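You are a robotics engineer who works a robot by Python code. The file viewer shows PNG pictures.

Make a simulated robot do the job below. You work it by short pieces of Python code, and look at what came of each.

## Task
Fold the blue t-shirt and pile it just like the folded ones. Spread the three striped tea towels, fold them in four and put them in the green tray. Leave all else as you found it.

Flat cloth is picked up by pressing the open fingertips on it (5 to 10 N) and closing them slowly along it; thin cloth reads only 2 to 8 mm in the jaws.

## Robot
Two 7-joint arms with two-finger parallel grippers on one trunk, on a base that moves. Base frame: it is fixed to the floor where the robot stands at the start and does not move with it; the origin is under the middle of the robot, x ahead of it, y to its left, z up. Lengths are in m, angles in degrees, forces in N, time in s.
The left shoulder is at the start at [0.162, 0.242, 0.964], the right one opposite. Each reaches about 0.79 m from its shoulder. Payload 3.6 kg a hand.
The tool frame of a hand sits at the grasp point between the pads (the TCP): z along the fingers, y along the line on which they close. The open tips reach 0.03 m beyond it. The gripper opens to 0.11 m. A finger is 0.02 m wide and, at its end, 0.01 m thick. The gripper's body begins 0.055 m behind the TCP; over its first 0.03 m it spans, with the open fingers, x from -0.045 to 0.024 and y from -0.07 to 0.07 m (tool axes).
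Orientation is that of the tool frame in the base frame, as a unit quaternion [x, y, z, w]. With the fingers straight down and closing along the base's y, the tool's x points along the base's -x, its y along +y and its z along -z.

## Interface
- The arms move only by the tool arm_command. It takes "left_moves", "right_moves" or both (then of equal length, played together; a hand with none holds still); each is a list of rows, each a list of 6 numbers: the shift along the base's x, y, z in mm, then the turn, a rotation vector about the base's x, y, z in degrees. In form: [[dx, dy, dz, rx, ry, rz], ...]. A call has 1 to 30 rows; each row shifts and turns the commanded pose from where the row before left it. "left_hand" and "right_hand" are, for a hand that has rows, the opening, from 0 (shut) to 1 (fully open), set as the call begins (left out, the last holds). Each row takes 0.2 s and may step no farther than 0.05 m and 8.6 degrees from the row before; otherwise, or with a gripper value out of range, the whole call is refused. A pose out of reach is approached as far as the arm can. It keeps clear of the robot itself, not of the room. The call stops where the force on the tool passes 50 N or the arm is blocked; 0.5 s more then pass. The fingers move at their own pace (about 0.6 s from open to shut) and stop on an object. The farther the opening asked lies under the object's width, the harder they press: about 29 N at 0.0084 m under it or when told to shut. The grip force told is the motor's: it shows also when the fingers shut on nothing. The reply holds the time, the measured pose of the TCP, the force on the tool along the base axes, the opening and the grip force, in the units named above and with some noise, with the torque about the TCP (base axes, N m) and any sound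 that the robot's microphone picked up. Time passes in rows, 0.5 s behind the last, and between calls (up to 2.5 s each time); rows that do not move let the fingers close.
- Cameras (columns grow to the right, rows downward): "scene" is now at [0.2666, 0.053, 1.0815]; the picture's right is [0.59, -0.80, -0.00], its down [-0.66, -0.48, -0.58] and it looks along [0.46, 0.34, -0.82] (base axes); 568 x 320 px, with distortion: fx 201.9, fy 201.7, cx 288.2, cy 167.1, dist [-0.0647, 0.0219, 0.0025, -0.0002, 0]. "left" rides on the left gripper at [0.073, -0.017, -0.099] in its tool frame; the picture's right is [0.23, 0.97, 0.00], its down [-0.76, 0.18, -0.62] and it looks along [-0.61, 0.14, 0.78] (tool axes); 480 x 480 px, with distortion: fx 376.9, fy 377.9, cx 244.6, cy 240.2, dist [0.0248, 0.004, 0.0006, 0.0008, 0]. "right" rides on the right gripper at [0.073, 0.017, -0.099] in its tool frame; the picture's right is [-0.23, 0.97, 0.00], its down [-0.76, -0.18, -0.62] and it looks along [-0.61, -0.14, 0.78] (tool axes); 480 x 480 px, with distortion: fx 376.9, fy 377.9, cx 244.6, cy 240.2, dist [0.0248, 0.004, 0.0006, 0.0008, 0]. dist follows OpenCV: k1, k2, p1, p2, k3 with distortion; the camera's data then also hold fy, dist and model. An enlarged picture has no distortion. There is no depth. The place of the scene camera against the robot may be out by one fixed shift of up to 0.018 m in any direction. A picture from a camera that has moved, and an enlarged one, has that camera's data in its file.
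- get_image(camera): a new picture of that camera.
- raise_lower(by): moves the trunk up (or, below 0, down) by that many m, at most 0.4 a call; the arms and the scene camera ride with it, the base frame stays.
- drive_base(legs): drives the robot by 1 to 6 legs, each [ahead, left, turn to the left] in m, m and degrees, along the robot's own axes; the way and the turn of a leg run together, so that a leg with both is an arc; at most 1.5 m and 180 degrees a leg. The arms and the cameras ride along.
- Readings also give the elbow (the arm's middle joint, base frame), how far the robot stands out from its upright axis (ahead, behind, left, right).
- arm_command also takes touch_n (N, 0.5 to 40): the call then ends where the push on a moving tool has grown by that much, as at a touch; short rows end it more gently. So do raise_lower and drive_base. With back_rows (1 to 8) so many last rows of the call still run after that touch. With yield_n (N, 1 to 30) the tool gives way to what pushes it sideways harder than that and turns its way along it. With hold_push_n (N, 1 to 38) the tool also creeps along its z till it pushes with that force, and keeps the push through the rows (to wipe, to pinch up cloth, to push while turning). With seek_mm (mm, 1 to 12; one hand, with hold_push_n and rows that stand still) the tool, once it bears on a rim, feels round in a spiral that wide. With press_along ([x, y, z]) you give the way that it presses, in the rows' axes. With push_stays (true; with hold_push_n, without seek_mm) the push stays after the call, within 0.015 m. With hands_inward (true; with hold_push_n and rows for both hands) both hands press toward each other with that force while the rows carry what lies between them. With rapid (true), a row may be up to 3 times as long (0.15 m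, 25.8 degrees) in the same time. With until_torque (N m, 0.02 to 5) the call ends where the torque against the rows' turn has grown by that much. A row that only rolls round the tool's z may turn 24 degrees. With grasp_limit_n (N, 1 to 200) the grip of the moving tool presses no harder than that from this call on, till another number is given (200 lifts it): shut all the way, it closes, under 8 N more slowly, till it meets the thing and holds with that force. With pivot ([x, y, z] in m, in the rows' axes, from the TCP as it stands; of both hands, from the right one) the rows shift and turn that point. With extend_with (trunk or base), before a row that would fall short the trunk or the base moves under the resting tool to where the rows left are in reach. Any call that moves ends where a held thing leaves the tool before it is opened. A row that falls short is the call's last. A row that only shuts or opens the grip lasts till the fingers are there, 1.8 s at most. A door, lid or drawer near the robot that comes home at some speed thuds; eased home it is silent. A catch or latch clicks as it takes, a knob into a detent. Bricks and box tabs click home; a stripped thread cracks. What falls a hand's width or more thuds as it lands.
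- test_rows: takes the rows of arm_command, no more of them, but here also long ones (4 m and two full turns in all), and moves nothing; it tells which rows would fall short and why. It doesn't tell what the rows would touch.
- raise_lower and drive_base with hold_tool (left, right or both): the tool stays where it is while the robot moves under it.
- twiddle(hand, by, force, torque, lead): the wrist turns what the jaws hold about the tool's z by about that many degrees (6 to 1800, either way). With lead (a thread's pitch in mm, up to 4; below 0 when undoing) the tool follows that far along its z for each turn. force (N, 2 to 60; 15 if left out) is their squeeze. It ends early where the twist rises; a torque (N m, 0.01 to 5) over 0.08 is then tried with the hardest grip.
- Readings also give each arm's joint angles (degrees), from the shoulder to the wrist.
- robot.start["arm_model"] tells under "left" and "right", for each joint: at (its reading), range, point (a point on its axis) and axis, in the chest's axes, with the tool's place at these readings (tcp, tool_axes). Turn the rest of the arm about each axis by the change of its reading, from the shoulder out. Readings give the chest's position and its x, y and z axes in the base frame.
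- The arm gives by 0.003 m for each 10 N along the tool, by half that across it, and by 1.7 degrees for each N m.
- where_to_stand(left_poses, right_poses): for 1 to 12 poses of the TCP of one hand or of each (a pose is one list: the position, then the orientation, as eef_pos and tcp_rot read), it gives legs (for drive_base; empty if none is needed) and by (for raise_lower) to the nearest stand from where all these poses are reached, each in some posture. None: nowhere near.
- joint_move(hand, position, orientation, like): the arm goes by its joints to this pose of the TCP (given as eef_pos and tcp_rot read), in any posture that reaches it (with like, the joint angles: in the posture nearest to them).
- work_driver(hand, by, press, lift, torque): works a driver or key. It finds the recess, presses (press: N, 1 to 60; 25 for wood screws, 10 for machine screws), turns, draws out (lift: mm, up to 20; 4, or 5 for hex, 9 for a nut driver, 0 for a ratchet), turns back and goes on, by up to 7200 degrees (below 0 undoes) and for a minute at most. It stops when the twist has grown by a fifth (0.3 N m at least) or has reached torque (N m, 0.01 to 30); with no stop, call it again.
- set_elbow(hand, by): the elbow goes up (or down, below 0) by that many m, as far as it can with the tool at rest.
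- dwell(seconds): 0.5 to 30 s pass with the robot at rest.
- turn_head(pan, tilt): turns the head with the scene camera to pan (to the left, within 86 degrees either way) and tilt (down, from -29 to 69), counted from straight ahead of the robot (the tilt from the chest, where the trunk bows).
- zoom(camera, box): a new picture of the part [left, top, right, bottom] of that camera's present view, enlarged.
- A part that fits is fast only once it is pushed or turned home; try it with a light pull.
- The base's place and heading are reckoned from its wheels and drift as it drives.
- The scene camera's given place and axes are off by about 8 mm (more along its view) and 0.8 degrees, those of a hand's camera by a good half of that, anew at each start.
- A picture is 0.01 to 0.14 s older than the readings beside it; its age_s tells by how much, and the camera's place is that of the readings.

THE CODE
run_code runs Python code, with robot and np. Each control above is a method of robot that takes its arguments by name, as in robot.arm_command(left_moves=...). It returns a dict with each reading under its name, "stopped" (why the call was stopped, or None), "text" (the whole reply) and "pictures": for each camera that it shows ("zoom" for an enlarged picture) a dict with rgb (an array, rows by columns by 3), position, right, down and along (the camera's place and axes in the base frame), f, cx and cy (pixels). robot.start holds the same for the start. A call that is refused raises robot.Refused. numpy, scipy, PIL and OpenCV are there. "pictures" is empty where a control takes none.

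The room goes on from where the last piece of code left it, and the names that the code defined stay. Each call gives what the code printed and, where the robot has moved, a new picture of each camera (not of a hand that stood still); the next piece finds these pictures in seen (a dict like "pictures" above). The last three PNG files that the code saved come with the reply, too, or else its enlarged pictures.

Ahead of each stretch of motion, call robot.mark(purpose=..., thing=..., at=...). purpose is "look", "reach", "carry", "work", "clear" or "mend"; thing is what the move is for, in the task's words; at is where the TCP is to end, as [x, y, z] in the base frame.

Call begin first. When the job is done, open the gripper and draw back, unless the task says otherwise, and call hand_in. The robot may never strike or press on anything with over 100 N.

Request:
begin()

```text
The code runs in /workdir/runs/start0.
t: 0.0
left_eef_pos: [0.3428, 0.4433, 0.8133]
left_tcp_rot: [-0.004, 1.0, -0.001, 0.004]
left_ft_force: [0.0, 0.0, 0.0]
left_ft_torque: [0.0, 0.0, 0.0]
left_finger_gap: 0.11
left_finger_force: 0.0
left_joint angles: [-42.8, 68.0, 81.6, 137.5, 143.4, -133.3, 76.3]
left_elbow: [0.0811, 0.5422, 0.9239]
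right_eef_pos: [0.4123, 0.0263, 0.894]
right_tcp_rot: [0.002, 1.0, 0.005, 0.002]
right_ft_force: [0.0, 0.0, 0.0]
right_ft_torque: [0.0, 0.0, 0.0]
right_finger_gap: 0.11
right_finger_force: 0.1
right_joint angles: [124.5, 7.5, -76.7, 112.1, -116.9, 122.5, -115.0]
right_elbow: [0.4681, -0.254, 1.03]
trunk travel left (down, up): [-0.085, 0.678]
robot x, y, heading: [0.001, -0.0015, -0.2]
stands out: [0.54, 0.32, 0.61, 0.32]
chest position: [0.1441, 0.0003, 0.9718]
chest axes: [[0.917, -0.0001, -0.399], [0.0, 1.0, -0.0002], [0.399, 0.0002, 0.917]]
head pan, tilt: [36.5, 54.7]
at 0 s; pictures: scene, right, left
```

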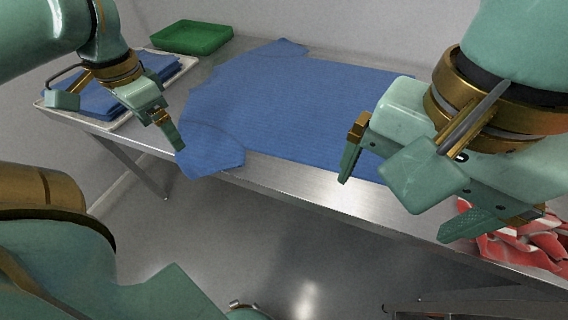

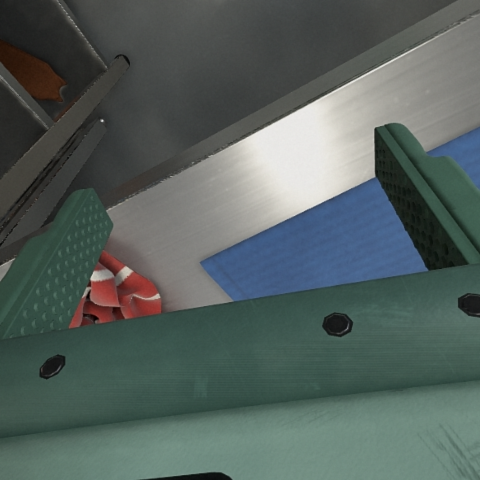

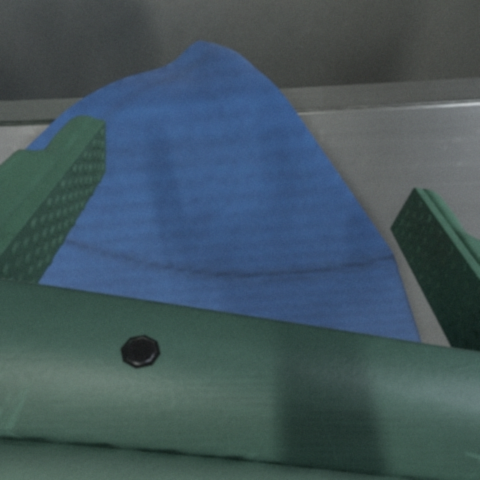

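```python
for k,v in robot.start.items():
    if k=='pictures':
        for c,p in v.items():
            print(c,{a:(b if a!='rgb' else b.shape) for a,b in p.items()})
    else: print(k,v)
print([m for m in dir(robot) if not m.startswith('_')])
r=robot.zoom(camera='scene',box=[20,0,300,160])
r=robot.zoom(camera='scene',box=[160,20,440,200])
r=robot.zoom(camera='scene',box=[400,160,568,320])
```

```text
stopped None
text t: 0.0
left_eef_pos: [0.3428, 0.4433, 0.8133]
left_tcp_rot: [-0.004, 1.0, -0.001, 0.004]
left_ft_force: [0.0, 0.0, 0.0]
left_ft_torque: [0.0, 0.0, 0.0]
left_finger_gap: 0.11
left_finger_force: 0.0
left_joint angles: [-42.8, 68.0, 81.6, 137.5, 143.4, -133.3, 76.3]
left_elbow: [0.0811, 0.5422, 0.9239]
right_eef_pos: [0.4123, 0.0263, 0.894]
right_tcp_rot: [0.002, 1.0, 0.005, 0.002]
right_ft_force: [0.0, 0.0, 0.0]
right_ft_torque: [0.0, 0.0, 0.0]
right_finger_gap: 0.11
right_finger_force: 0.1
right_joint angles: [124.5, 7.5, -76.7, 112.1, -116.9, 122.5, -115.0]
right_elbow: [0.4681, -0.254, 1.03]
trunk travel left (down, up): [-0.085, 0.678]
robot x, y, heading: [0.001, -0.0015, -0.2]
stands out: [0.54, 0.32, 0.61, 0.32]
chest position: [0.1441, 0.0003, 0.9718]
chest axes: [[0.917, -0.0001, -0.399], [0.0, 1.0, -0.0002], [0.399, 0.0002, 0.917]]
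head pan, tilt: [36.5, 54.7]
t 0.0
left_eef_pos [0.3428, 0.4433, 0.8133]
left_tcp_rot [-0.004, 1.0, -0.001, 0.004]
left_ft_force [0.0, 0.0, 0.0]
left_ft_torque [0.0, 0.0, 0.0]
left_finger_gap 0.11
left_finger_force 0.0
left_joint angles [-42.8, 68.0, 81.6, 137.5, 143.4, -133.3, 76.3]
left_elbow [0.0811, 0.5422, 0.9239]
right_eef_pos [0.4123, 0.0263, 0.894]
right_tcp_rot [0.002, 1.0, 0.005, 0.002]
right_ft_force [0.0, 0.0, 0.0]
right_ft_torque [0.0, 0.0, 0.0]
right_finger_gap 0.11
right_finger_force 0.1
right_joint angles [124.5, 7.5, -76.7, 112.1, -116.9, 122.5, -115.0]
right_elbow [0.4681, -0.254, 1.03]
trunk travel left (down, up) [-0.085, 0.678]
robot x, y, heading [0.001, -0.0015, -0.2]
stands out [0.54, 0.32, 0.61, 0.32]
chest position [0.1441, 0.0003, 0.9718]
chest axes [[0.917, -0.0001, -0.399], [0.0, 1.0, -0.0002], [0.399, 0.0002, 0.917]]
head pan, tilt [36.5, 54.7]
scene {'position': array([0.2666, 0.053 , 1.0815]), 'right': array([ 5.941e-01, -8.044e-01, -2.000e-04]), 'down': array([-0.6569, -0.485 , -0.5773]), 'along': array([ 0.4643,  0.3431, -0.8165]), 'f': 201.9, 'cx': 288.2, 'cy': 167.1, 'fy': 201.7, 'dist': array([-0.0647,  0.0219,  0.0025, -0.0002,  0.    ]), 'model': 'radial', 'age_s': 0.027, 'rgb': (320, 568, 3)}
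right {'position': array([0.3383, 0.0427, 0.9915]), 'right': array([0.2301, 0.9731, 0.0109]), 'down': array([ 0.7583, -0.1863,  0.6247]), 'along': array([ 0.6099, -0.1355, -0.7808]), 'f': 376.9, 'cx': 244.6, 'cy': 240.2, 'fy': 377.9, 'dist': array([0.0248, 0.004 , 0.0006, 0.0008, 0.    ]), 'model': 'radial', 'age_s': 0.018, 'rgb': (480, 480, 3)}
left {'position': array([0.2686, 0.4256, 0.9118]), 'right': array([-0.2346,  0.972 , -0.0024]), 'down': array([0.756 , 0.184 , 0.6283]), 'along': array([ 0.6112,  0.1456, -0.778 ]), 'f': 376.9, 'cx': 244.6, 'cy': 240.2, 'fy': 377.9, 'dist': array([0.0248, 0.004 , 0.0006, 0.0008, 0.    ]), 'model': 'radial', 'age_s': 0.041, 'rgb': (480, 480, 3)}
arm_model {'left': {'at': [-42.78, 67.95, 81.64, 137.54, 143.37, -133.34, 76.35], 'range': [[-66.0, 170.0], [-23.0, 147.0], [-147.0, 147.0], [2.0, 144.0], [-164.0, 164.0], [-164.0, 164.0], [-172.0, 172.0]], 'point': [[0.0193, 0.1735, 0.0001], [0.0193, 0.2415, 0.0001], [-0.0046, 0.3283, -0.0257], [-0.039, 0.5415, -0.0691], [0.0344, 0.5278, -0.0076], [0.1676, 0.443, 0.1082], [0.1899, 0.443, 0.0579]], 'axis': [[0.0001, -1.0, -0.0002], [0.7344, 0.0002, -0.6787], [0.2548, -0.9269, 0.2755], [0.6352, -0.0544, -0.7704], [-0.6802, 0.4331, -0.5914], [-0.9706, -0.2104, 0.1166], [-0.4056, 0.0004, 0.9141]], 'slides': [False, False, False, False, False, False, False], 'tcp': [0.2447, 0.4429, -0.0655], 'tool_axes': [[-0.914, -0.0074, -0.4056], [-0.0066, 1.0, -0.0034], [0.4056, -0.0004, -0.9141]]}, 'right': {'at': [124.49, 7.5, -76.67, 112.13, -116.92, 122.48, -115.04], 'range': [[-66.0, 170.0], [-23.0, 147.0], [-147.0, 147.0], [2.0, 144.0], [-164.0, 164.0], [-164.0, 164.0], [-172.0, 172.0]], 'point': [[0.0193, -0.1739, 0.0], [0.0193, -0.2419, 0.0], [0.0958, -0.2541, 0.0526], [0.2734, -0.2545, 0.183], [0.2646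, -0.1606, 0.2039], [0.1996, 0.0241, 0.21], [0.2218, 0.0246, 0.1597]], 'axis': [[0.0001, -1.0, -0.0002], [0.5667, 0.0002, -0.8239], [0.8169, -0.1306, 0.5619], [-0.5763, -0.2287, 0.7846], [-0.3319, 0.9428, 0.0311], [-0.5167, 0.374, -0.7701], [0.4033, 0.0104, -0.915]], 'slides': [False, False, False, False, False, False, False], 'tcp': [0.2762, 0.0261, 0.0361], 'tool_axes': [[-0.9151, 0.003, -0.4033], [-0.0015, 0.9999, 0.0108], [0.4033, 0.0104, -0.915]]}}
['Refused', 'start']
at 0 s; pictures: 002_zoom.png, 003_zoom.png, 004_zoom.png
```

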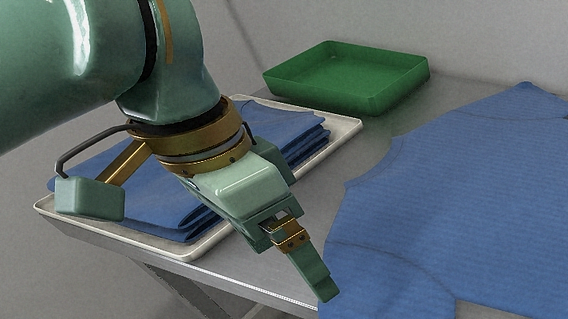

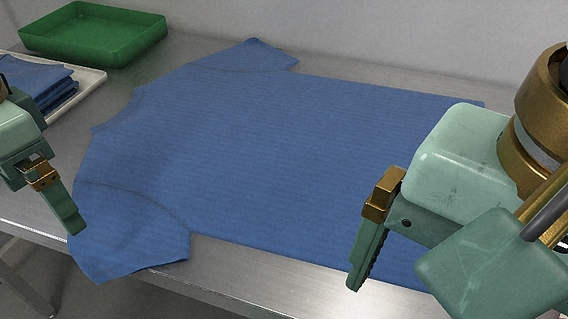

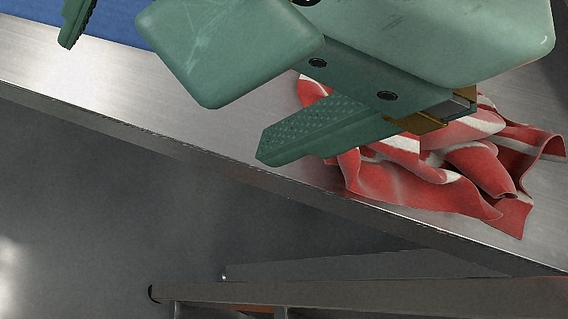

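```python
import cv2, numpy as np
from PIL import Image
from scipy.spatial.transform import Rotation as Rot
np.set_printoptions(precision=4,suppress=True,linewidth=160)
def Kd(p):
    K=np.array([[p['f'],0,p['cx']],[0,p.get('fy',p['f']),p['cy']],[0,0,1.]])
    d=np.array(p['dist'],float) if p.get('dist') is not None else np.zeros(5)
    return K,d
def Rm(p): return np.array([p['right'],p['down'],p['along']],float)
def ray(p,uv):
    K,d=Kd(p)
    n=cv2.undistortPointsIter(np.array(uv,float).reshape(-1,1,2),K,d,None,None,(3,100,1e-9)).reshape(-1,2)
    v=np.c_[n,np.ones(len(n))]@Rm(p)
    return v/np.linalg.norm(v,axis=1,keepdims=True)
def onz(p,uv,z):
    v=ray(p,uv); o=np.array(p['position'])
    t=(z-o[2])/v[:,2]
    r=o+v*t[:,None]
    return r[0] if np.ndim(uv)==1 else r
def proj(p,X):
    K,d=Kd(p); X1=np.array(X,float).reshape(-1,3)
    c=(X1-np.array(p['position']))@Rm(p).T
    uv,_=cv2.projectPoints(c,np.zeros(3),np.zeros(3),K,d)
    uv=uv.reshape(-1,2); uv[c[:,2]<=0.01]=-1e4
    return uv[0] if np.ndim(X)==1 else uv
def tri(obs):
    A=np.zeros((3,3));b=np.zeros(3)
    for p,uv in obs:
        v=ray(p,uv)[0];M=np.eye(3)-np.outer(v,v);A+=M;b+=M@np.array(p['position'])
    X=np.linalg.solve(A,b)
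    res=[float(np.linalg.norm(np.cross(ray(p,uv)[0],X-np.array(p['position'])))) for p,uv in obs]
    return X,np.round(res,4)
S0=robot.start['pictures']
print(tri([(S0['scene'],(245,149)),(S0['left'],(397,258))]))
print(tri([(S0['scene'],(190,180)),(S0['left'],(200,42))]))
for z in (0.70,0.72,0.74,0.76):
    print(z,onz(S0['right'],[(200,262),(110,205),(480,10)],z),onz(S0['left'],[(480,104),(300,113),(10,123)],z),onz(S0['scene'],[(245,149),(300,196),(450,243)],z),sep='\n')
```

```text
(array([0.7739, 0.8469, 0.1645]), array([0.0989, 0.0989]))
(array([0.3292, 0.4104, 0.6503]), array([0.0026, 0.0026]))
0.7
[[ 0.583  -0.0594  0.7   ]
 [ 0.4965 -0.1181  0.7   ]
 [ 0.4139  0.1877  0.7   ]]
[[0.3104 0.5689 0.7   ]
 [0.3378 0.474  0.7   ]
 [0.383  0.3143 0.7   ]]
[[ 0.4642  0.3323  0.7   ]
 [ 0.4384  0.1491  0.7   ]
 [ 0.5245 -0.1358  0.7   ]]
0.72
[[ 0.5663 -0.0524  0.72  ]
 [ 0.4857 -0.1071  0.72  ]
 [ 0.4087  0.1778  0.72  ]]
[[0.3064 0.5553 0.72  ]
 [0.3313 0.4695 0.72  ]
 [0.3722 0.3248 0.72  ]]
[[ 0.4539  0.3177  0.72  ]
 [ 0.4294  0.1441  0.72  ]
 [ 0.5109 -0.1259  0.72  ]]
0.74
[[ 0.5495 -0.0454  0.74  ]
 [ 0.4748 -0.096   0.74  ]
 [ 0.4035  0.1678  0.74  ]]
[[0.3025 0.5418 0.74  ]
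 [0.3247 0.4649 0.74  ]
 [0.3614 0.3353 0.74  ]]
[[ 0.4435  0.303   0.74  ]
 [ 0.4204  0.139   0.74  ]
 [ 0.4974 -0.116   0.74  ]]
0.76
[[ 0.5327 -0.0384  0.76  ]
 [ 0.464  -0.085   0.76  ]
 [ 0.3984  0.1579  0.76  ]]
[[0.2986 0.5283 0.76  ]
 [0.3182 0.4603 0.76  ]
 [0.3506 0.3458 0.76  ]]
[[ 0.4331  0.2884  0.76  ]
 [ 0.4114  0.134   0.76  ]
 [ 0.4839 -0.1061  0.76  ]]
at 0 s; pictures: none, as the robot has not moved
```

```python
print(tri([(S0['scene'],(245,149)),(S0['left'],(60,240))]))
print(tri([(S0['scene'],(180,122)),(S0['left'],(397,258))]))
robot.mark(purpose='look',thing='the table with t-shirt, pile, towels and tray',at=[0.41,0.03,1.19])
r=robot.raise_lower(by=0.3)
print(r['text'])
A1=robot.get_image(camera='scene')['pictures']['scene']
Image.fromarray(A1['rgb']).resize((1136,640),Image.LANCZOS).save('a1.png')
```

```text
(array([0.4669, 0.3351, 0.6975]), array([0.0013, 0.0013]))
(array([0.4462, 0.602 , 0.6651]), array([0.0035, 0.0035]))
t: 4.5
left_eef_pos: [0.3427, 0.4429, 1.1129]
left_tcp_rot: [-0.004, 1.0, -0.001, 0.004]
left_ft_force: [0.0, -0.1, 0.1]
left_ft_torque: [0.01, 0.01, 0.0]
left_finger_gap: 0.11
left_finger_force: 0.0
left_joint angles: [-38.8, 89.0, 50.6, 119.1, 132.5, -118.2, 68.8]
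left_elbow: [0.0752, 0.5541, 1.2691]
right_eef_pos: [0.4121, 0.0269, 1.193]
right_tcp_rot: [0.0, 1.0, 0.003, 0.003]
right_ft_force: [0.2, 0.0, -0.1]
right_ft_torque: [0.0, 0.01, -0.01]
right_finger_gap: 0.11
right_finger_force: 0.0
right_joint angles: [119.9, 7.4, -99.1, 90.8, -96.8, 101.5, -131.2]
right_elbow: [0.3352, -0.2539, 1.3979]
trunk travel left (down, up): [-0.385, 0.378]
robot x, y, heading: [0.001, -0.0015, -0.2]
stands out: [0.47, 0.32, 0.62, 0.31]
chest position: [0.0306, 0.0005, 1.271]
chest axes: [[0.9965, 0.0, -0.0831], [0.0, 1.0, -0.0002], [0.0831, 0.0002, 0.9965]]
head pan, tilt: [36.5, 54.7]
at 5 s; pictures: scene, right, left, a1.png
```

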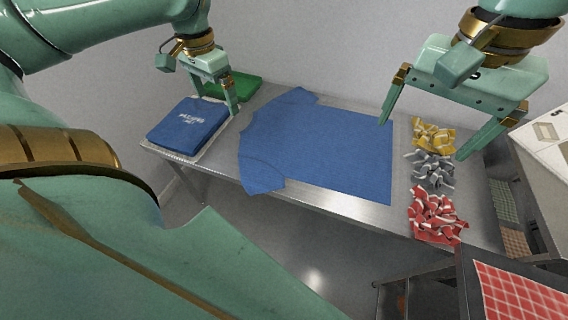

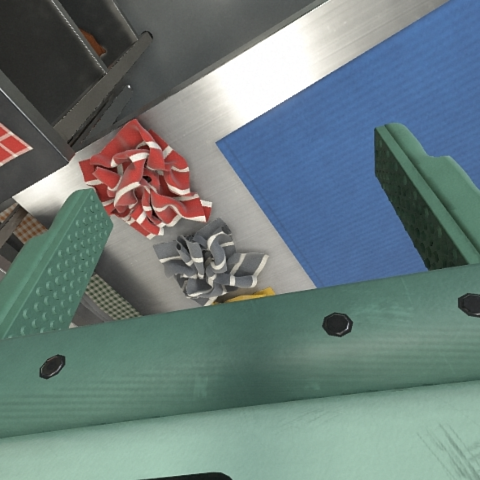

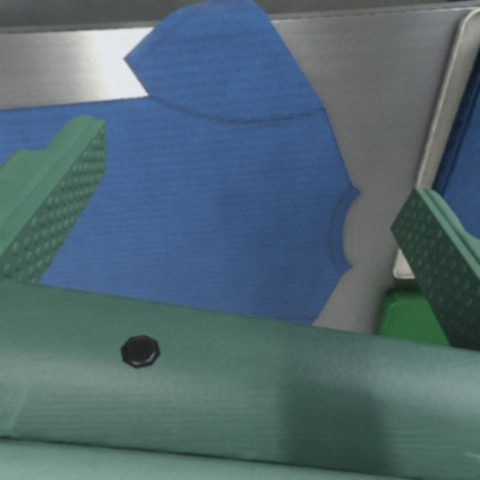

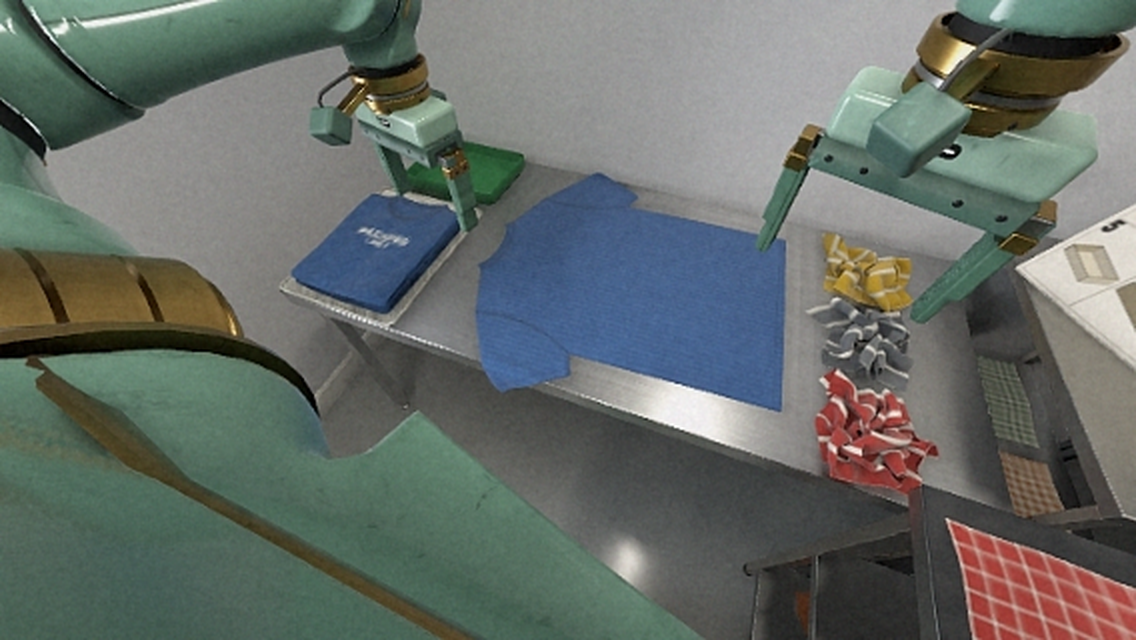

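```python
Z1=robot.zoom(camera='scene',box=[130,70,270,170])['pictures']['zoom']
Z2=robot.zoom(camera='scene',box=[385,100,525,260])['pictures']['zoom']
Z3=robot.zoom(camera='scene',box=[220,70,410,215])['pictures']['zoom']
for n,Z in (('z1',Z1),('z2',Z2),('z3',Z3)):
    print(Z['rgb'].shape,{a:b for a,b in Z.items() if a!='rgb'})
    im=Image.fromarray(Z['rgb']); im.resize((im.width*2,im.height*2),Image.LANCZOS).save(n+'.png')
```

```text
(319, 568, 3) {'position': array([0.1206, 0.0531, 1.3924]), 'right': array([ 0.5941, -0.8044, -0.0001]), 'down': array([-0.6568, -0.485 , -0.5773]), 'along': array([ 0.4643,  0.3431, -0.8165]), 'f': 613.6, 'cx': 562.8, 'cy': 310.1, 'age_s': 0.044}
(319, 568, 3) {'position': array([0.1206, 0.0531, 1.3924]), 'right': array([ 0.5941, -0.8044, -0.0001]), 'down': array([-0.6568, -0.485 , -0.5773]), 'along': array([ 0.4643,  0.3431, -0.8165]), 'f': 383.9, 'cx': -35.4, 'cy': 135.8, 'age_s': 0.044}
(319, 568, 3) {'position': array([0.1206, 0.0531, 1.3924]), 'right': array([ 0.5941, -0.8044, -0.0001]), 'down': array([-0.6568, -0.485 , -0.5773]), 'along': array([ 0.4643,  0.3431, -0.8165]), 'f': 429.7, 'cx': 223.7, 'cy': 215.1, 'age_s': 0.044}
at 5 s; pictures: z1.png, z2.png, z3.png
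```

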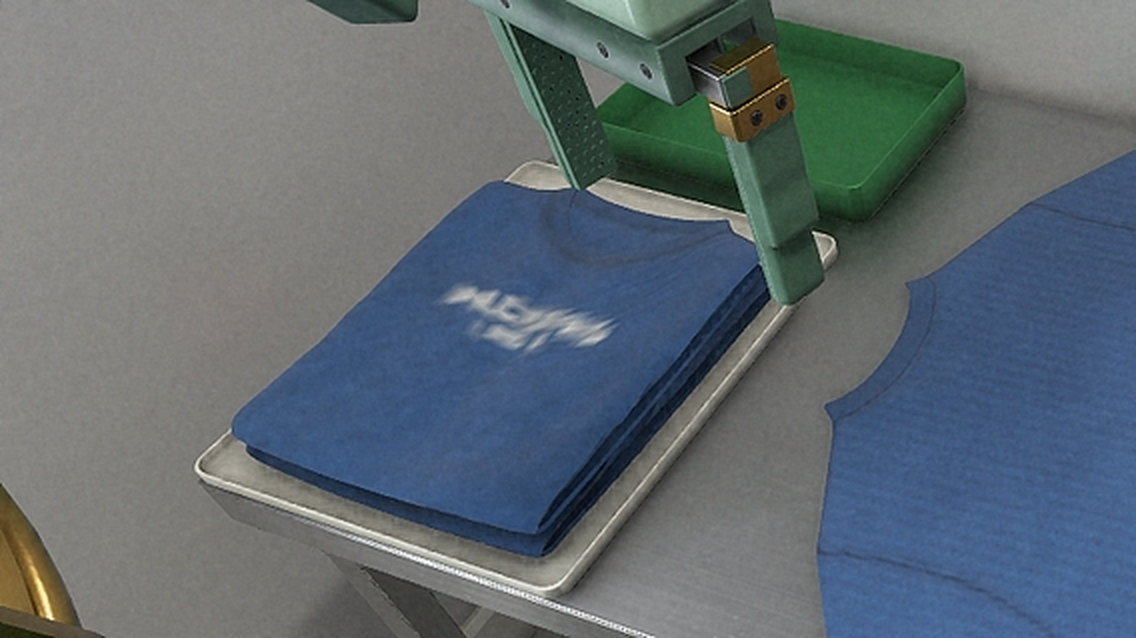

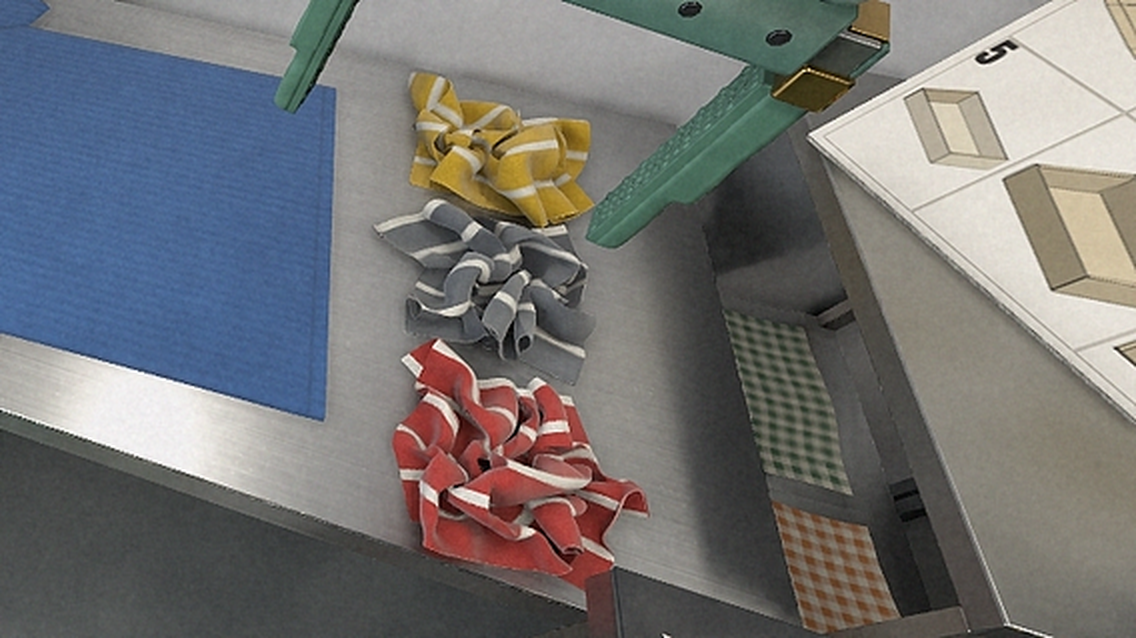

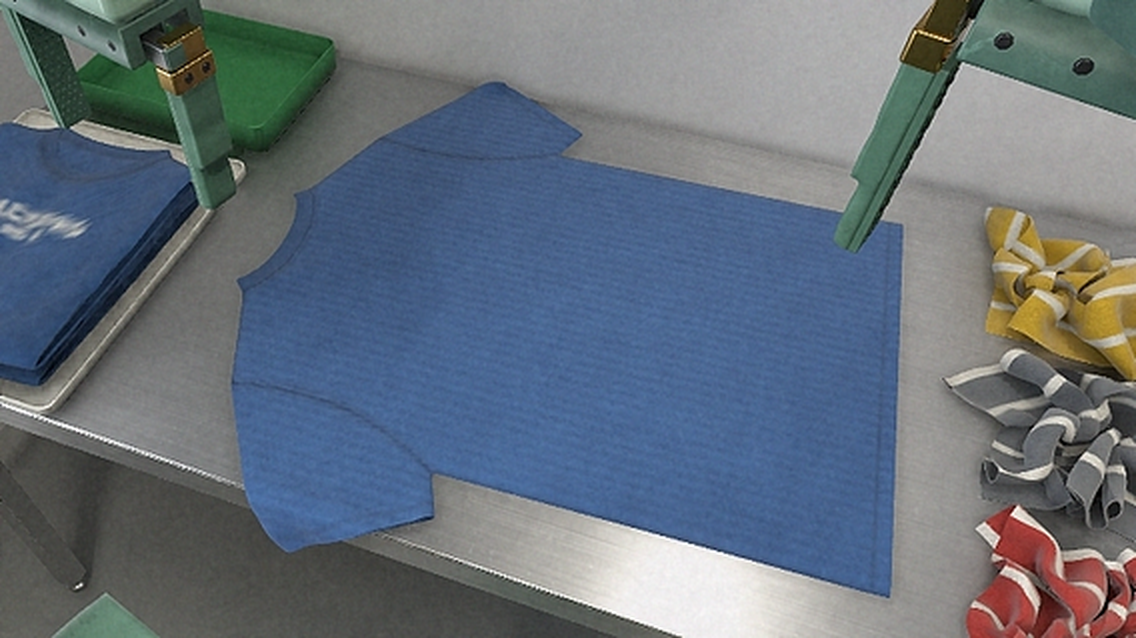

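```python
L1=seen['left'];R1=seen['right']
print('hem corner',tri([(S0['right'],(200,262)),(R1,(216,141)),(Z3,(444.5,298.5))]))
print('armpit',tri([(L1,(149,96)),(Z3,(216,236)),(S0['scene'],(245,149))]))
print('sleeve low corner',tri([(L1,(124,59)),(Z3,(216.5,259))]))
print('collar near',tri([(L1,(361,190)),(Z3,(119,139))]))
print('collar far',tri([(L1,(353,268)),(Z3,(147,96.5))]))
print('shoulder',tri([(L1,(325,109)),(Z3,(116,191)),(S0['left'],(397,258))]))
def ortho(p,z,xr,yr,res=0.001,T=None,grid=0.1,name=None):
    # rows: x decreasing downward (far is up); cols: y decreasing to right
    xs=np.arange(xr[1],xr[0],-res);ys=np.arange(yr[1],yr[0],-res)
    X,Y=np.meshgrid(xs,ys,indexing='ij')
    P=np.stack([X,Y,np.full_like(X,z)],-1).reshape(-1,3)
    if T is not None: P=T(P)
    uv=proj(p,P).reshape(len(xs),len(ys),2).astype(np.float32)
    c=(P-np.array(p['position']))@Rm(p).T
    bad=((np.hypot(c[:,0],c[:,1])/np.maximum(c[:,2],1e-6))>2.0).reshape(len(xs),len(ys)); uv[bad]=-100
    im=cv2.remap(np.ascontiguousarray(p['rgb']),uv[...,0],uv[...,1],cv2.INTER_CUBIC)
    if grid:
        ov=im.copy()
        for gx in np.arange(np.ceil(xr[0]/grid)*grid,xr[1],grid):
            r=int(round((xr[1]-gx)/res));cv2.line(ov,(0,r),(im.shape[1],r),(255,255,0),1);cv2.putText(im,'%.2f'%gx,(2,r-2),0,0.45,(255,255,0),1);cv2.putText(ov,'%.2f'%gx,(2,r-2),0,0.45,(255,255,0),1)
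        for gy in np.arange(np.ceil(yr[0]/grid)*grid,yr[1],grid):
            c_=int(round((yr[1]-gy)/res));cv2.line(ov,(c_,0),(c_,im.shape[0]),(255,255,0),1);cv2.putText(im,'%.2f'%gy,(c_+2,12),0,0.45,(255,255,0),1);cv2.putText(ov,'%.2f'%gy,(c_+2,12),0,0.45,(255,255,0),1)
        im=cv2.addWeighted(im,0.72,ov,0.28,0)
    if name: Image.fromarray(im).save(name)
    return im
_=ortho(A1,0.69,(-0.2,1.4),(-0.9,1.3),res=0.0018,name='o1.png')
```

```text
hem corner (array([ 0.5883, -0.0625,  0.7012]), array([0.0053, 0.0051, 0.0103]))
armpit (array([0.4686, 0.3352, 0.6908]), array([0.003 , 0.0052, 0.0031]))
sleeve low corner (array([0.4311, 0.3012, 0.6856]), array([0.002, 0.002]))
collar near (array([0.5587, 0.693 , 0.6604]), array([0.0076, 0.0076]))
collar far (array([0.7453, 0.7718, 0.6312]), array([0.0002, 0.0002]))
shoulder (array([0.4315, 0.5763, 0.6892]), array([0.0044, 0.0107, 0.0094]))
at 5 s; pictures: o1.png
```

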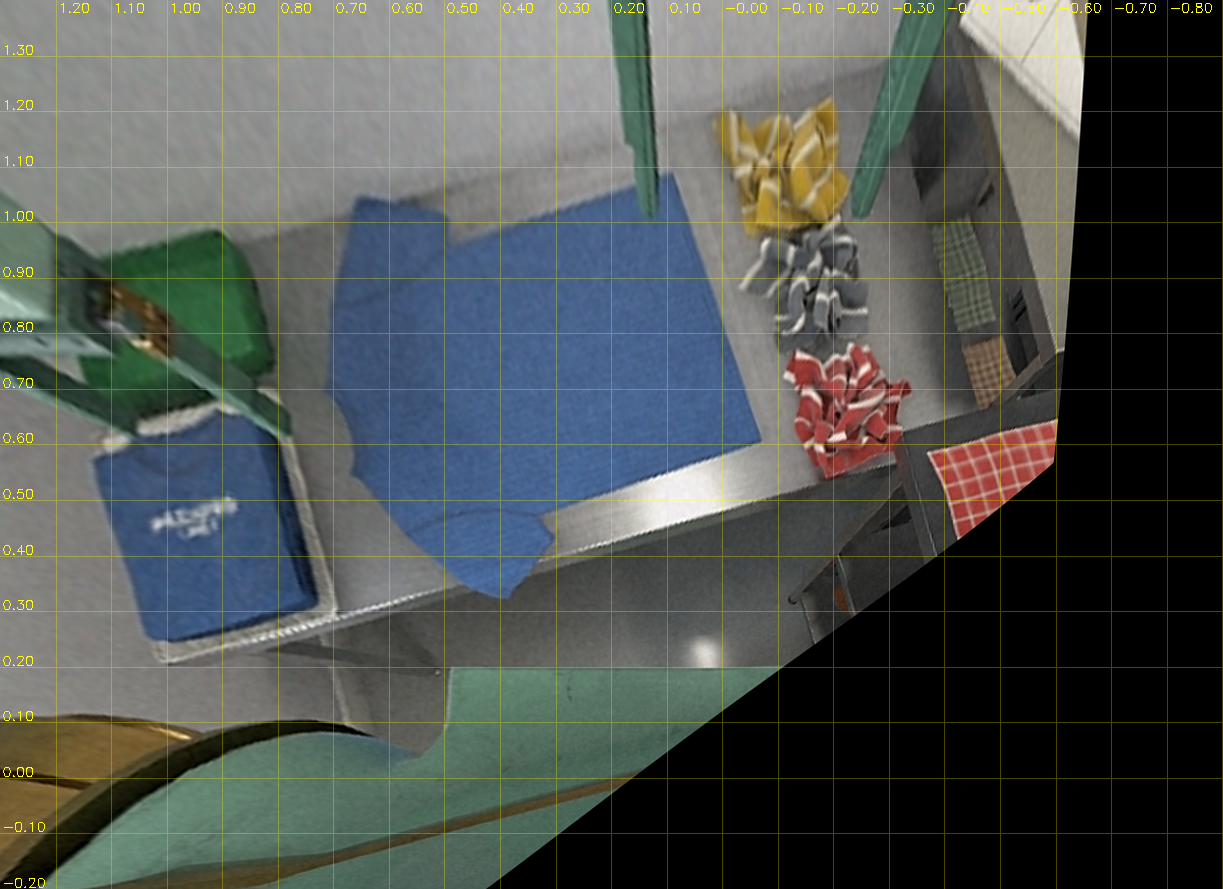

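```python
robot.mark(purpose='look',thing='room beside the tea towels',at=[0.41,0.03,1.19])
r=robot.turn_head(pan=-35,tilt=55)
print(r['text'])
A2=robot.get_image(camera='scene')['pictures']['scene']
Image.fromarray(A2['rgb']).resize((1136,640),Image.LANCZOS).save('a2.png')
```

```text
t: 6.4
left_eef_pos: [0.3429, 0.4431, 1.113]
left_tcp_rot: [-0.003, 1.0, -0.001, 0.005]
left_ft_force: [0.0, 0.0, -0.1]
left_ft_torque: [0.0, 0.0, 0.0]
left_finger_gap: 0.11
left_finger_force: 0.1
left_joint angles: [-38.8, 89.1, 50.5, 119.0, 132.5, -118.1, 68.7]
left_elbow: [0.0752, 0.5541, 1.2691]
right_eef_pos: [0.4127, 0.0262, 1.194]
right_tcp_rot: [0.001, 1.0, 0.006, 0.001]
right_ft_force: [0.0, 0.1, 0.0]
right_ft_torque: [-0.02, 0.0, 0.0]
right_finger_gap: 0.11
right_finger_force: 0.1
right_joint angles: [119.7, 7.8, -98.9, 90.7, -96.7, 101.4, -131.5]
right_elbow: [0.3348, -0.255, 1.3981]
trunk travel left (down, up): [-0.385, 0.379]
robot x, y, heading: [0.001, -0.0015, -0.2]
stands out: [0.47, 0.32, 0.62, 0.32]
chest position: [0.0304, 0.0005, 1.2711]
chest axes: [[0.9966, 0.0, -0.0828], [0.0, 1.0, -0.0002], [0.0828, 0.0002, 0.9966]]
head pan, tilt: [-35.0, 55.1]
at 6 s; pictures: scene, a2.png
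```

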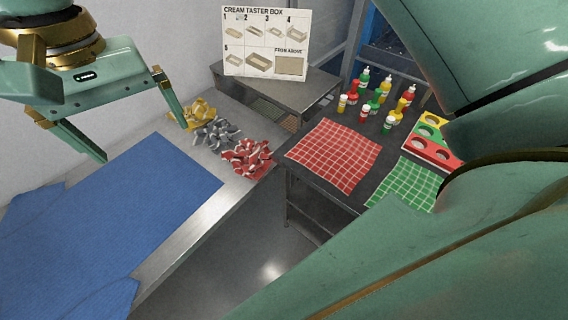

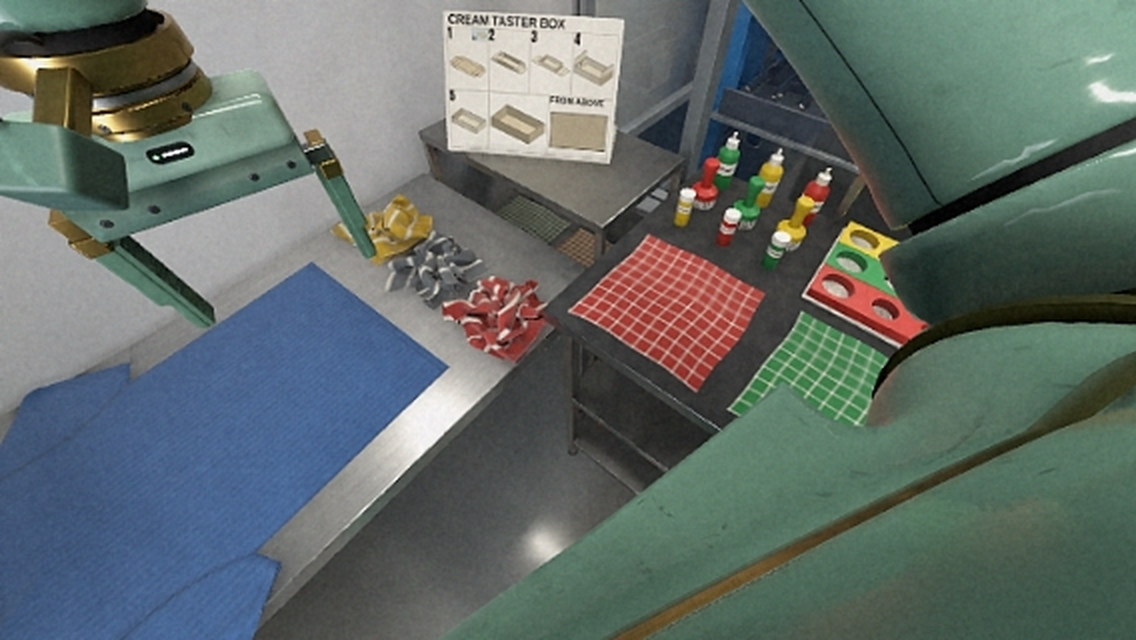

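```python
print('dark corner',tri([(A2,(543/2,312/2)),(A1,(918/2,485/2)),(R1,(70,160))]))
print('leg foot',onz(A2,(572/2,452/2),0),onz(A1,(748/2,570/2),0),onz(R1,(147,36),0))
print('left table leg',onz(A1,(407/2,406/2),0),onz(S0['scene'],(166,198),0))
print('red cloth corner',tri([(A2,(569/2,311/2)),(A1,(946/2,517/2)),(R1,(33,145))]))
TH=np.radians(15.6)
eu=np.array([np.cos(TH),np.sin(TH),0]);ev=np.array([-np.sin(TH),np.cos(TH),0]);ez=np.array([0,0,1.])
RT=np.array([eu,ev,ez]).T
def W(P): return np.array(P,float)@RT.T   # table -> base
def U(P): return np.array(P,float)@RT     # base -> table
_=ortho(A1,0.69,(0.3,1.35),(-0.7,1.1),res=0.0014,T=W,name='o1.png')
_=ortho(A2,0.69,(-0.2,1.35),(-1.1,0.7),res=0.0016,T=W,name='o2.png')
print(U(onz(A2,[(543/2,312/2),(720/2,425/2)],0.85)))
m=robot.start['arm_model']
for h in m:
    P=np.array(m[h]['point']); print(h,np.linalg.norm(np.diff(np.vstack([P,m[h]['tcp']]),axis=0),axis=1))
```

```text
dark corner (array([ 0.5263, -0.2546,  0.8098]), array([0.0069, 0.0044, 0.01  ]))
leg foot [ 0.5132 -0.3064  0.    ] [ 0.5163 -0.3044  0.    ] [ 0.5065 -0.2921  0.    ]
left table leg [0.2632 0.9572 0.    ] [0.2602 0.9663 0.    ]
red cloth corner (array([ 0.4931, -0.2874,  0.8213]), array([0.009 , 0.0061, 0.0132]))
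[[ 0.4166 -0.3729  0.85  ]
 [ 0.0847 -0.3817  0.85  ]]
left [0.068  0.0937 0.2203 0.0967 0.1958 0.055  0.135 ]
right [0.068  0.0936 0.2203 0.0966 0.1959 0.055  0.1351]
at 6 s; pictures: o1.png, o2.png
```

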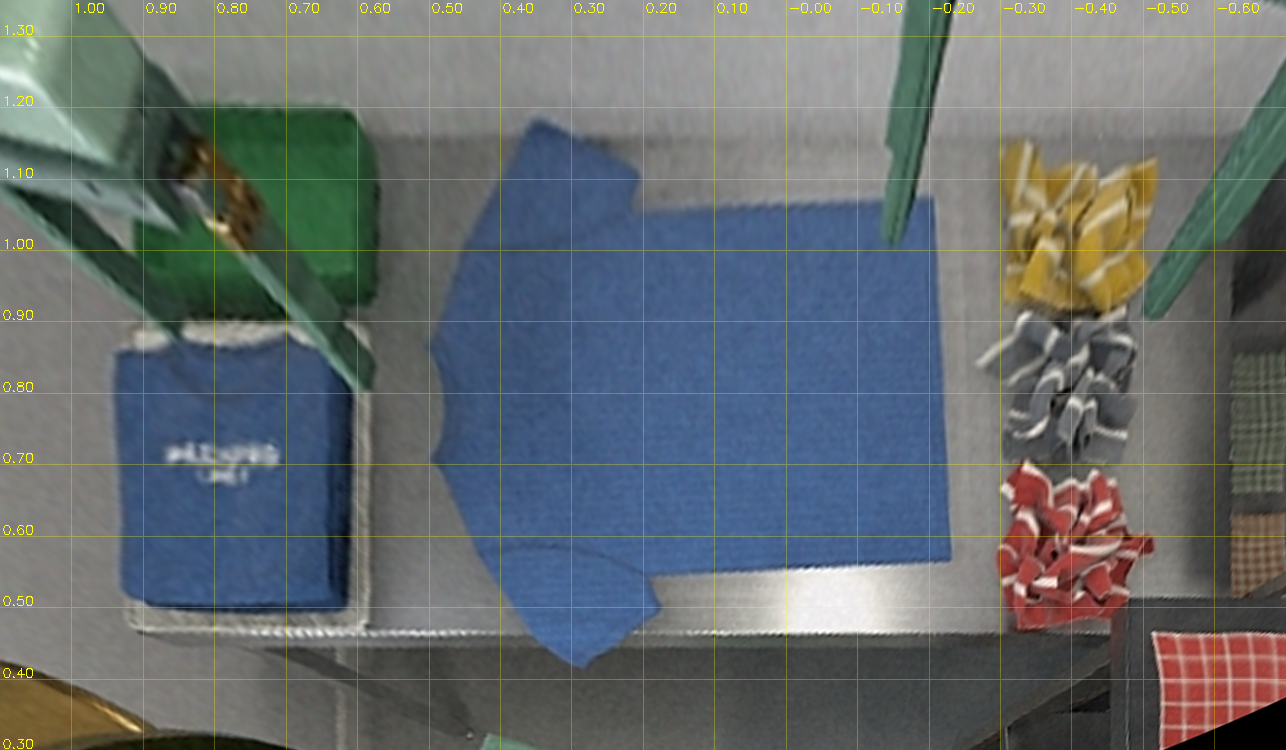

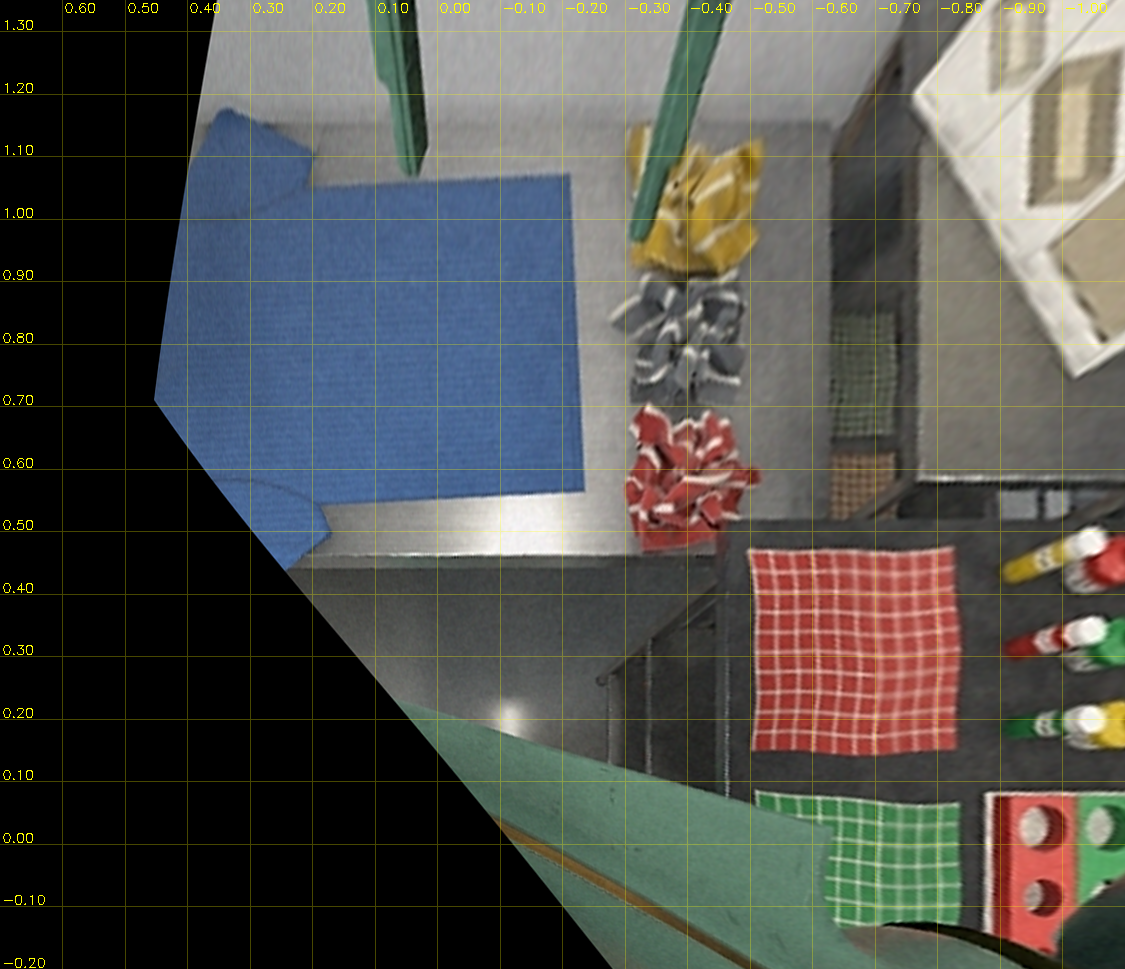

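```python
ZT=0.69
R0=np.array([[-1,0,0],[0,1,0],[0,0,-1.]]).T
def ori(yaw=0,tilt=0,roll=0,lean_dir=None):
    """tool orientation in base frame. yaw about up (table frame), tilt: fingers point toward the yawed +u; roll: fingers toward yawed +v"""
    Rr=Rot.from_euler('z',yaw,degrees=True)*Rot.from_euler('y',-tilt,degrees=True)*Rot.from_euler('x',roll,degrees=True)
    return Rot.from_matrix(RT@Rr.as_matrix()@R0)
def pose(p,R): return list(map(float,W(p)))+list(map(float,R.as_quat()))
for t in (0,15,30,45):
    R=ori(0,t); zt=U(R.apply([0,0,1]))
    tipL=np.array([1.11,0.30,ZT]);tipR=np.array([1.055,-0.19,ZT])
    q=robot.where_to_stand(left_poses=[pose(tipL-0.03*zt,R)],right_poses=[pose(tipR-0.03*zt,R)])
    print(t,q)
```

```text
0 {'stopped': None, 'text': 'legs: None\nby: None', 'legs': None, 'by': None, 'pictures': {}}
15 {'stopped': None, 'text': 'legs: None\nby: None', 'legs': None, 'by': None, 'pictures': {}}
30 {'stopped': None, 'text': 'legs: None\nby: None', 'legs': None, 'by': None, 'pictures': {}}
45 {'stopped': None, 'text': 'legs: [[0.3, 0.15, 0.0]]\nby: -0.2', 'legs': [[0.3, 0.15, 0.0]], 'by': -0.2, 'pictures': {}}
at 6 s; pictures: scene
```

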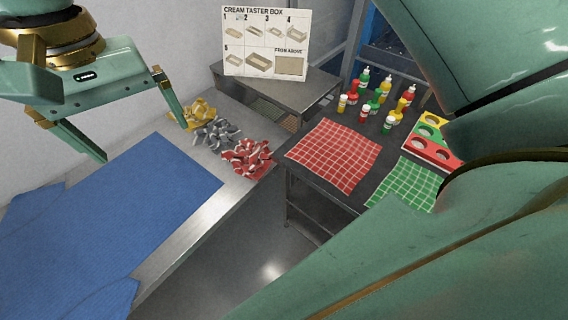

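```python
R=ori(0,0)
for p in [(0.8,0.3),(0.9,0.3),(0.95,0.3),(1.0,0.3),(1.05,0.3),(1.1,0.3),(1.2,0.3),(0.6,0.9),(0.6,1.3),(0.0,1.5),(-0.8,0.3),(0.5,-0.7),(0.3,-1.0)]:
    q=robot.where_to_stand(left_poses=[pose((p[0],p[1],0.72),R)])
    print(p,q['legs'],q['by'], None if not q['legs'] else U([q['legs'][0][0],q['legs'][0][1],0]))
```

```text
(0.8, 0.3) [[0.15, 0.0, 0.0]] -0.3 [ 0.1445 -0.0403  0.    ]
(0.9, 0.3) [[0.225, 0.075, 0.0]] -0.3 [0.2369 0.0117 0.    ]
(0.95, 0.3) [[0.3, 0.15, 0.0]] -0.2 [0.3293 0.0638 0.    ]
(1.0, 0.3) [[0.3, 0.15, 0.0], [0.0, 0.0, -15.0]] -0.2 [0.3293 0.0638 0.    ]
(1.05, 0.3) [[0.3, 0.15, 0.0], [0.0, 0.0, -30.0]] -0.2 [0.3293 0.0638 0.    ]
(1.1, 0.3) [[0.3, 0.15, 0.0], [0.0, 0.0, -30.0]] -0.2 [0.3293 0.0638 0.    ]
(1.2, 0.3) None None None
(0.6, 0.9) [[0.075, 0.375, 0.0]] -0.2 [0.1731 0.341  0.    ]
(0.6, 1.3) [[0.0, 0.75, 0.0]] -0.2 [0.2017 0.7224 0.    ]
(0.0, 1.5) [[-0.15, 0.825, 0.0], [0.0, 0.0, 30.0]] -0.2 [0.0774 0.8349 0.    ]
(-0.8, 0.3) [[-0.525, -0.15, 0.0]] -0.1 [-0.546  -0.0033  0.    ]
(0.5, -0.7) [[0.075, -0.075, 0.0], [0.0, 0.0, -90.0]] -0.3 [ 0.0521 -0.0924  0.    ]
(0.3, -1.0) [[0.825, -1.2, 0.0]] 0.0 [ 0.4719 -1.3777  0.    ]
at 6 s; pictures: scene
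```

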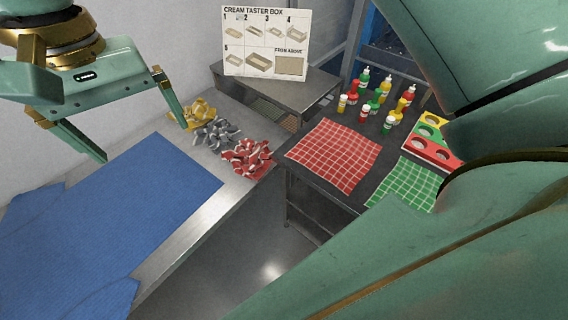

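```python
state={}
def upd(r):
    global state
    state={**state,**{k:v for k,v in r.items() if k not in('pictures',)}}
    return r
upd(r)
def brief(r=None):
    s=state
    out='t %.1f stopped=%s'%(s['t'],s.get('stopped'))
    for h in('left','right'):
        R=Rot.from_quat(s[h+'_tcp_rot']);p=U(s[h+'_eef_pos']);z=U(R.apply([0,0,1]));y=U(R.apply([0,1,0]))
        out+='\n %s tcp %s tip %s z %s y %s F %s gap %.4f gf %.1f\n    q %s elbow %s'%(h[0],np.round(p,4),np.round(p+0.03*z,4),np.round(z,2),np.round(y,2),np.round(U(s[h+'_ft_force']),1),s[h+'_finger_gap'],s[h+'_finger_force'],s[h+'_joint angles'],np.round(U(s[h+'_elbow']),3))
    b=s['robot x, y, heading']
    out+='\n base uv %s head %.1f trunk %s chest %s'%(np.round(U([b[0],b[1],0])[:2],4),b[2]-np.degrees(TH),s['trunk travel left (down, up)'],np.round(U(s['chest position']),3))
    print(out)
def leg_to(u,v,head=0):
    b=state['robot x, y, heading']
    d=W([u,v,0])[:2]-np.array(b[:2]); th=np.radians(b[2]); dth=(TH+np.radians(head))-th
    a=th+dth/2
    k=np.sinc(dth/2/np.pi)
    return [float((np.cos(a)*d[0]+np.sin(a)*d[1])/k),float((-np.sin(a)*d[0]+np.cos(a)*d[1])/k),float(np.degrees(dth))]
def snap(cam='scene'): return robot.get_image(camera=cam)['pictures'][cam]
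def zoom(box,cam='scene'): return robot.zoom(camera=cam,box=[int(x) for x in box])['pictures']['zoom']
def save(p,name,k=2):
    im=Image.fromarray(p['rgb']); im.resize((int(im.width*k),int(im.height*k)),Image.LANCZOS).save(name)
robot.mark(purpose='reach',thing='blue t-shirt',at=list(map(float,W([0.57,0.42,1.11]))))
upd(robot.turn_head(pan=15,tilt=55))
lg=leg_to(0.12,0.07);print(lg)
r=upd(robot.drive_base(legs=[lg]));brief();print(state['stands out'])
B1=snap();save(B1,'b1.png')
```

```text
[0.10879440412725747, 0.08772717090559105, 15.8]
t 10.2 stopped=None
 l tcp [0.4623 0.5154 1.1126] tip [0.4626 0.5153 1.0826] z [ 0.01 -0.   -1.  ] y [-0.01  1.   -0.  ] F [ 0.1 -0.1 -0.1] gap 0.1100 gf 0.0
    q [-38.8, 89.0, 50.6, 119.0, 132.5, -118.1, 68.7] elbow [0.194 0.626 1.269]
 r tcp [0.5322 0.0985 1.1939] tip [0.5322 0.0989 1.1639] z [ 0.    0.01 -1.  ] y [-0.    1.    0.01] F [0.2 0.2 0. ] gap 0.1100 gf 0.0
    q [119.7, 7.8, -98.9, 90.8, -96.7, 101.4, -131.4] elbow [ 0.455 -0.183  1.398]
 base uv [0.1198 0.0731] head 0.3 trunk [-0.384, 0.379] chest [0.15  0.072 1.271]
[0.47, 0.32, 0.62, 0.31]
at 10 s; pictures: scene, right, left, b1.png
```

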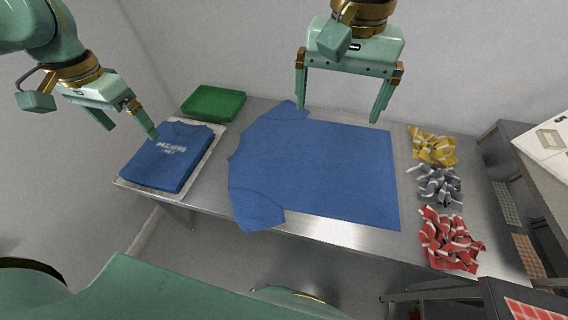

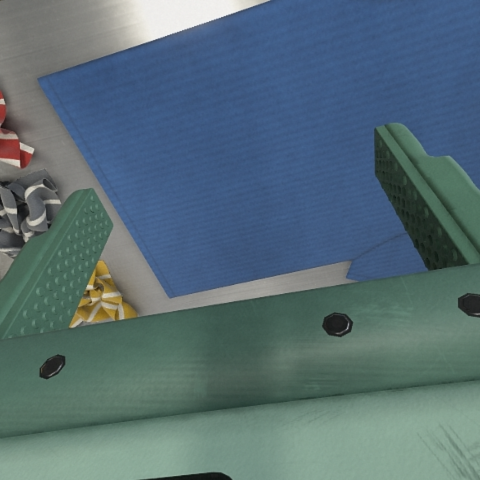

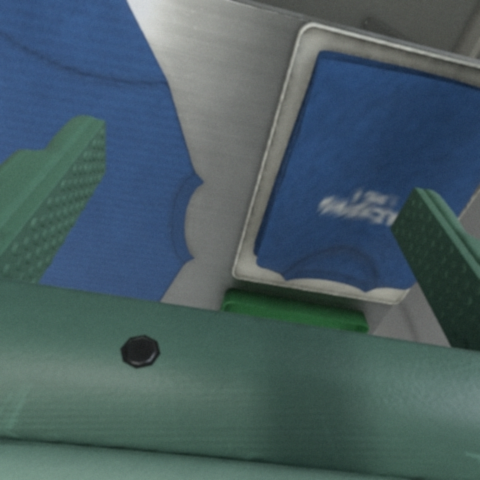

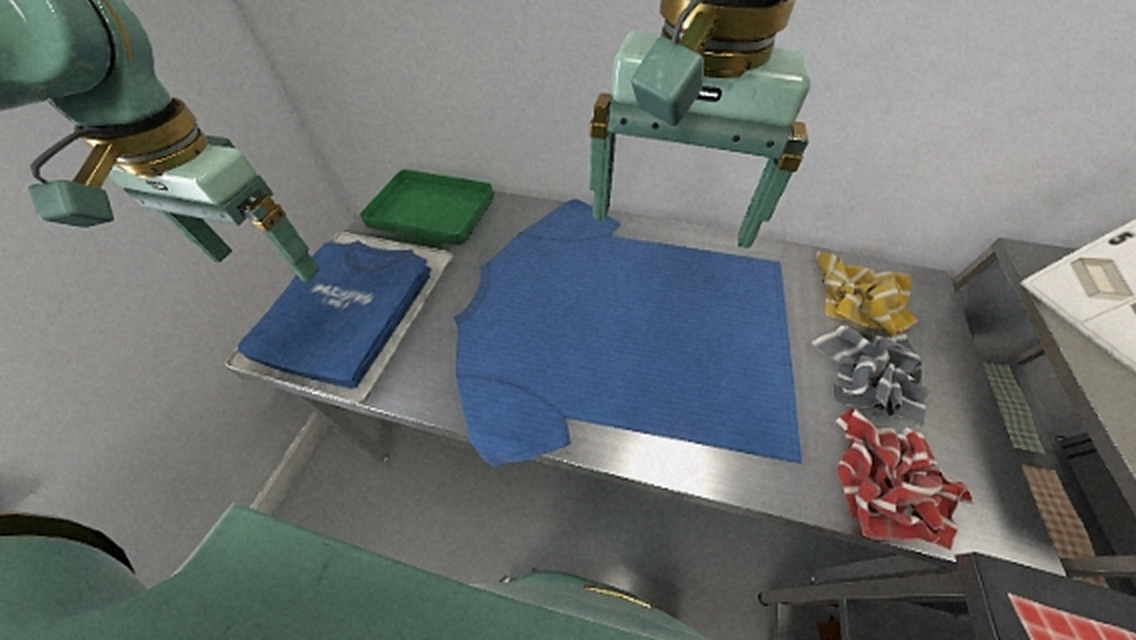

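```python
L2=seen['left'];R2=seen['right']
ZP=zoom([105,105,240,205]);save(ZP,'zp.png',2)
ZS=zoom([215,90,410,240]);save(ZS,'zs.png',2)
ZL=zoom([220,10,480,330],'left');save(ZL,'zl.png',2)
```

```text
at 10 s; pictures: zp.png, zs.png, zl.png
```

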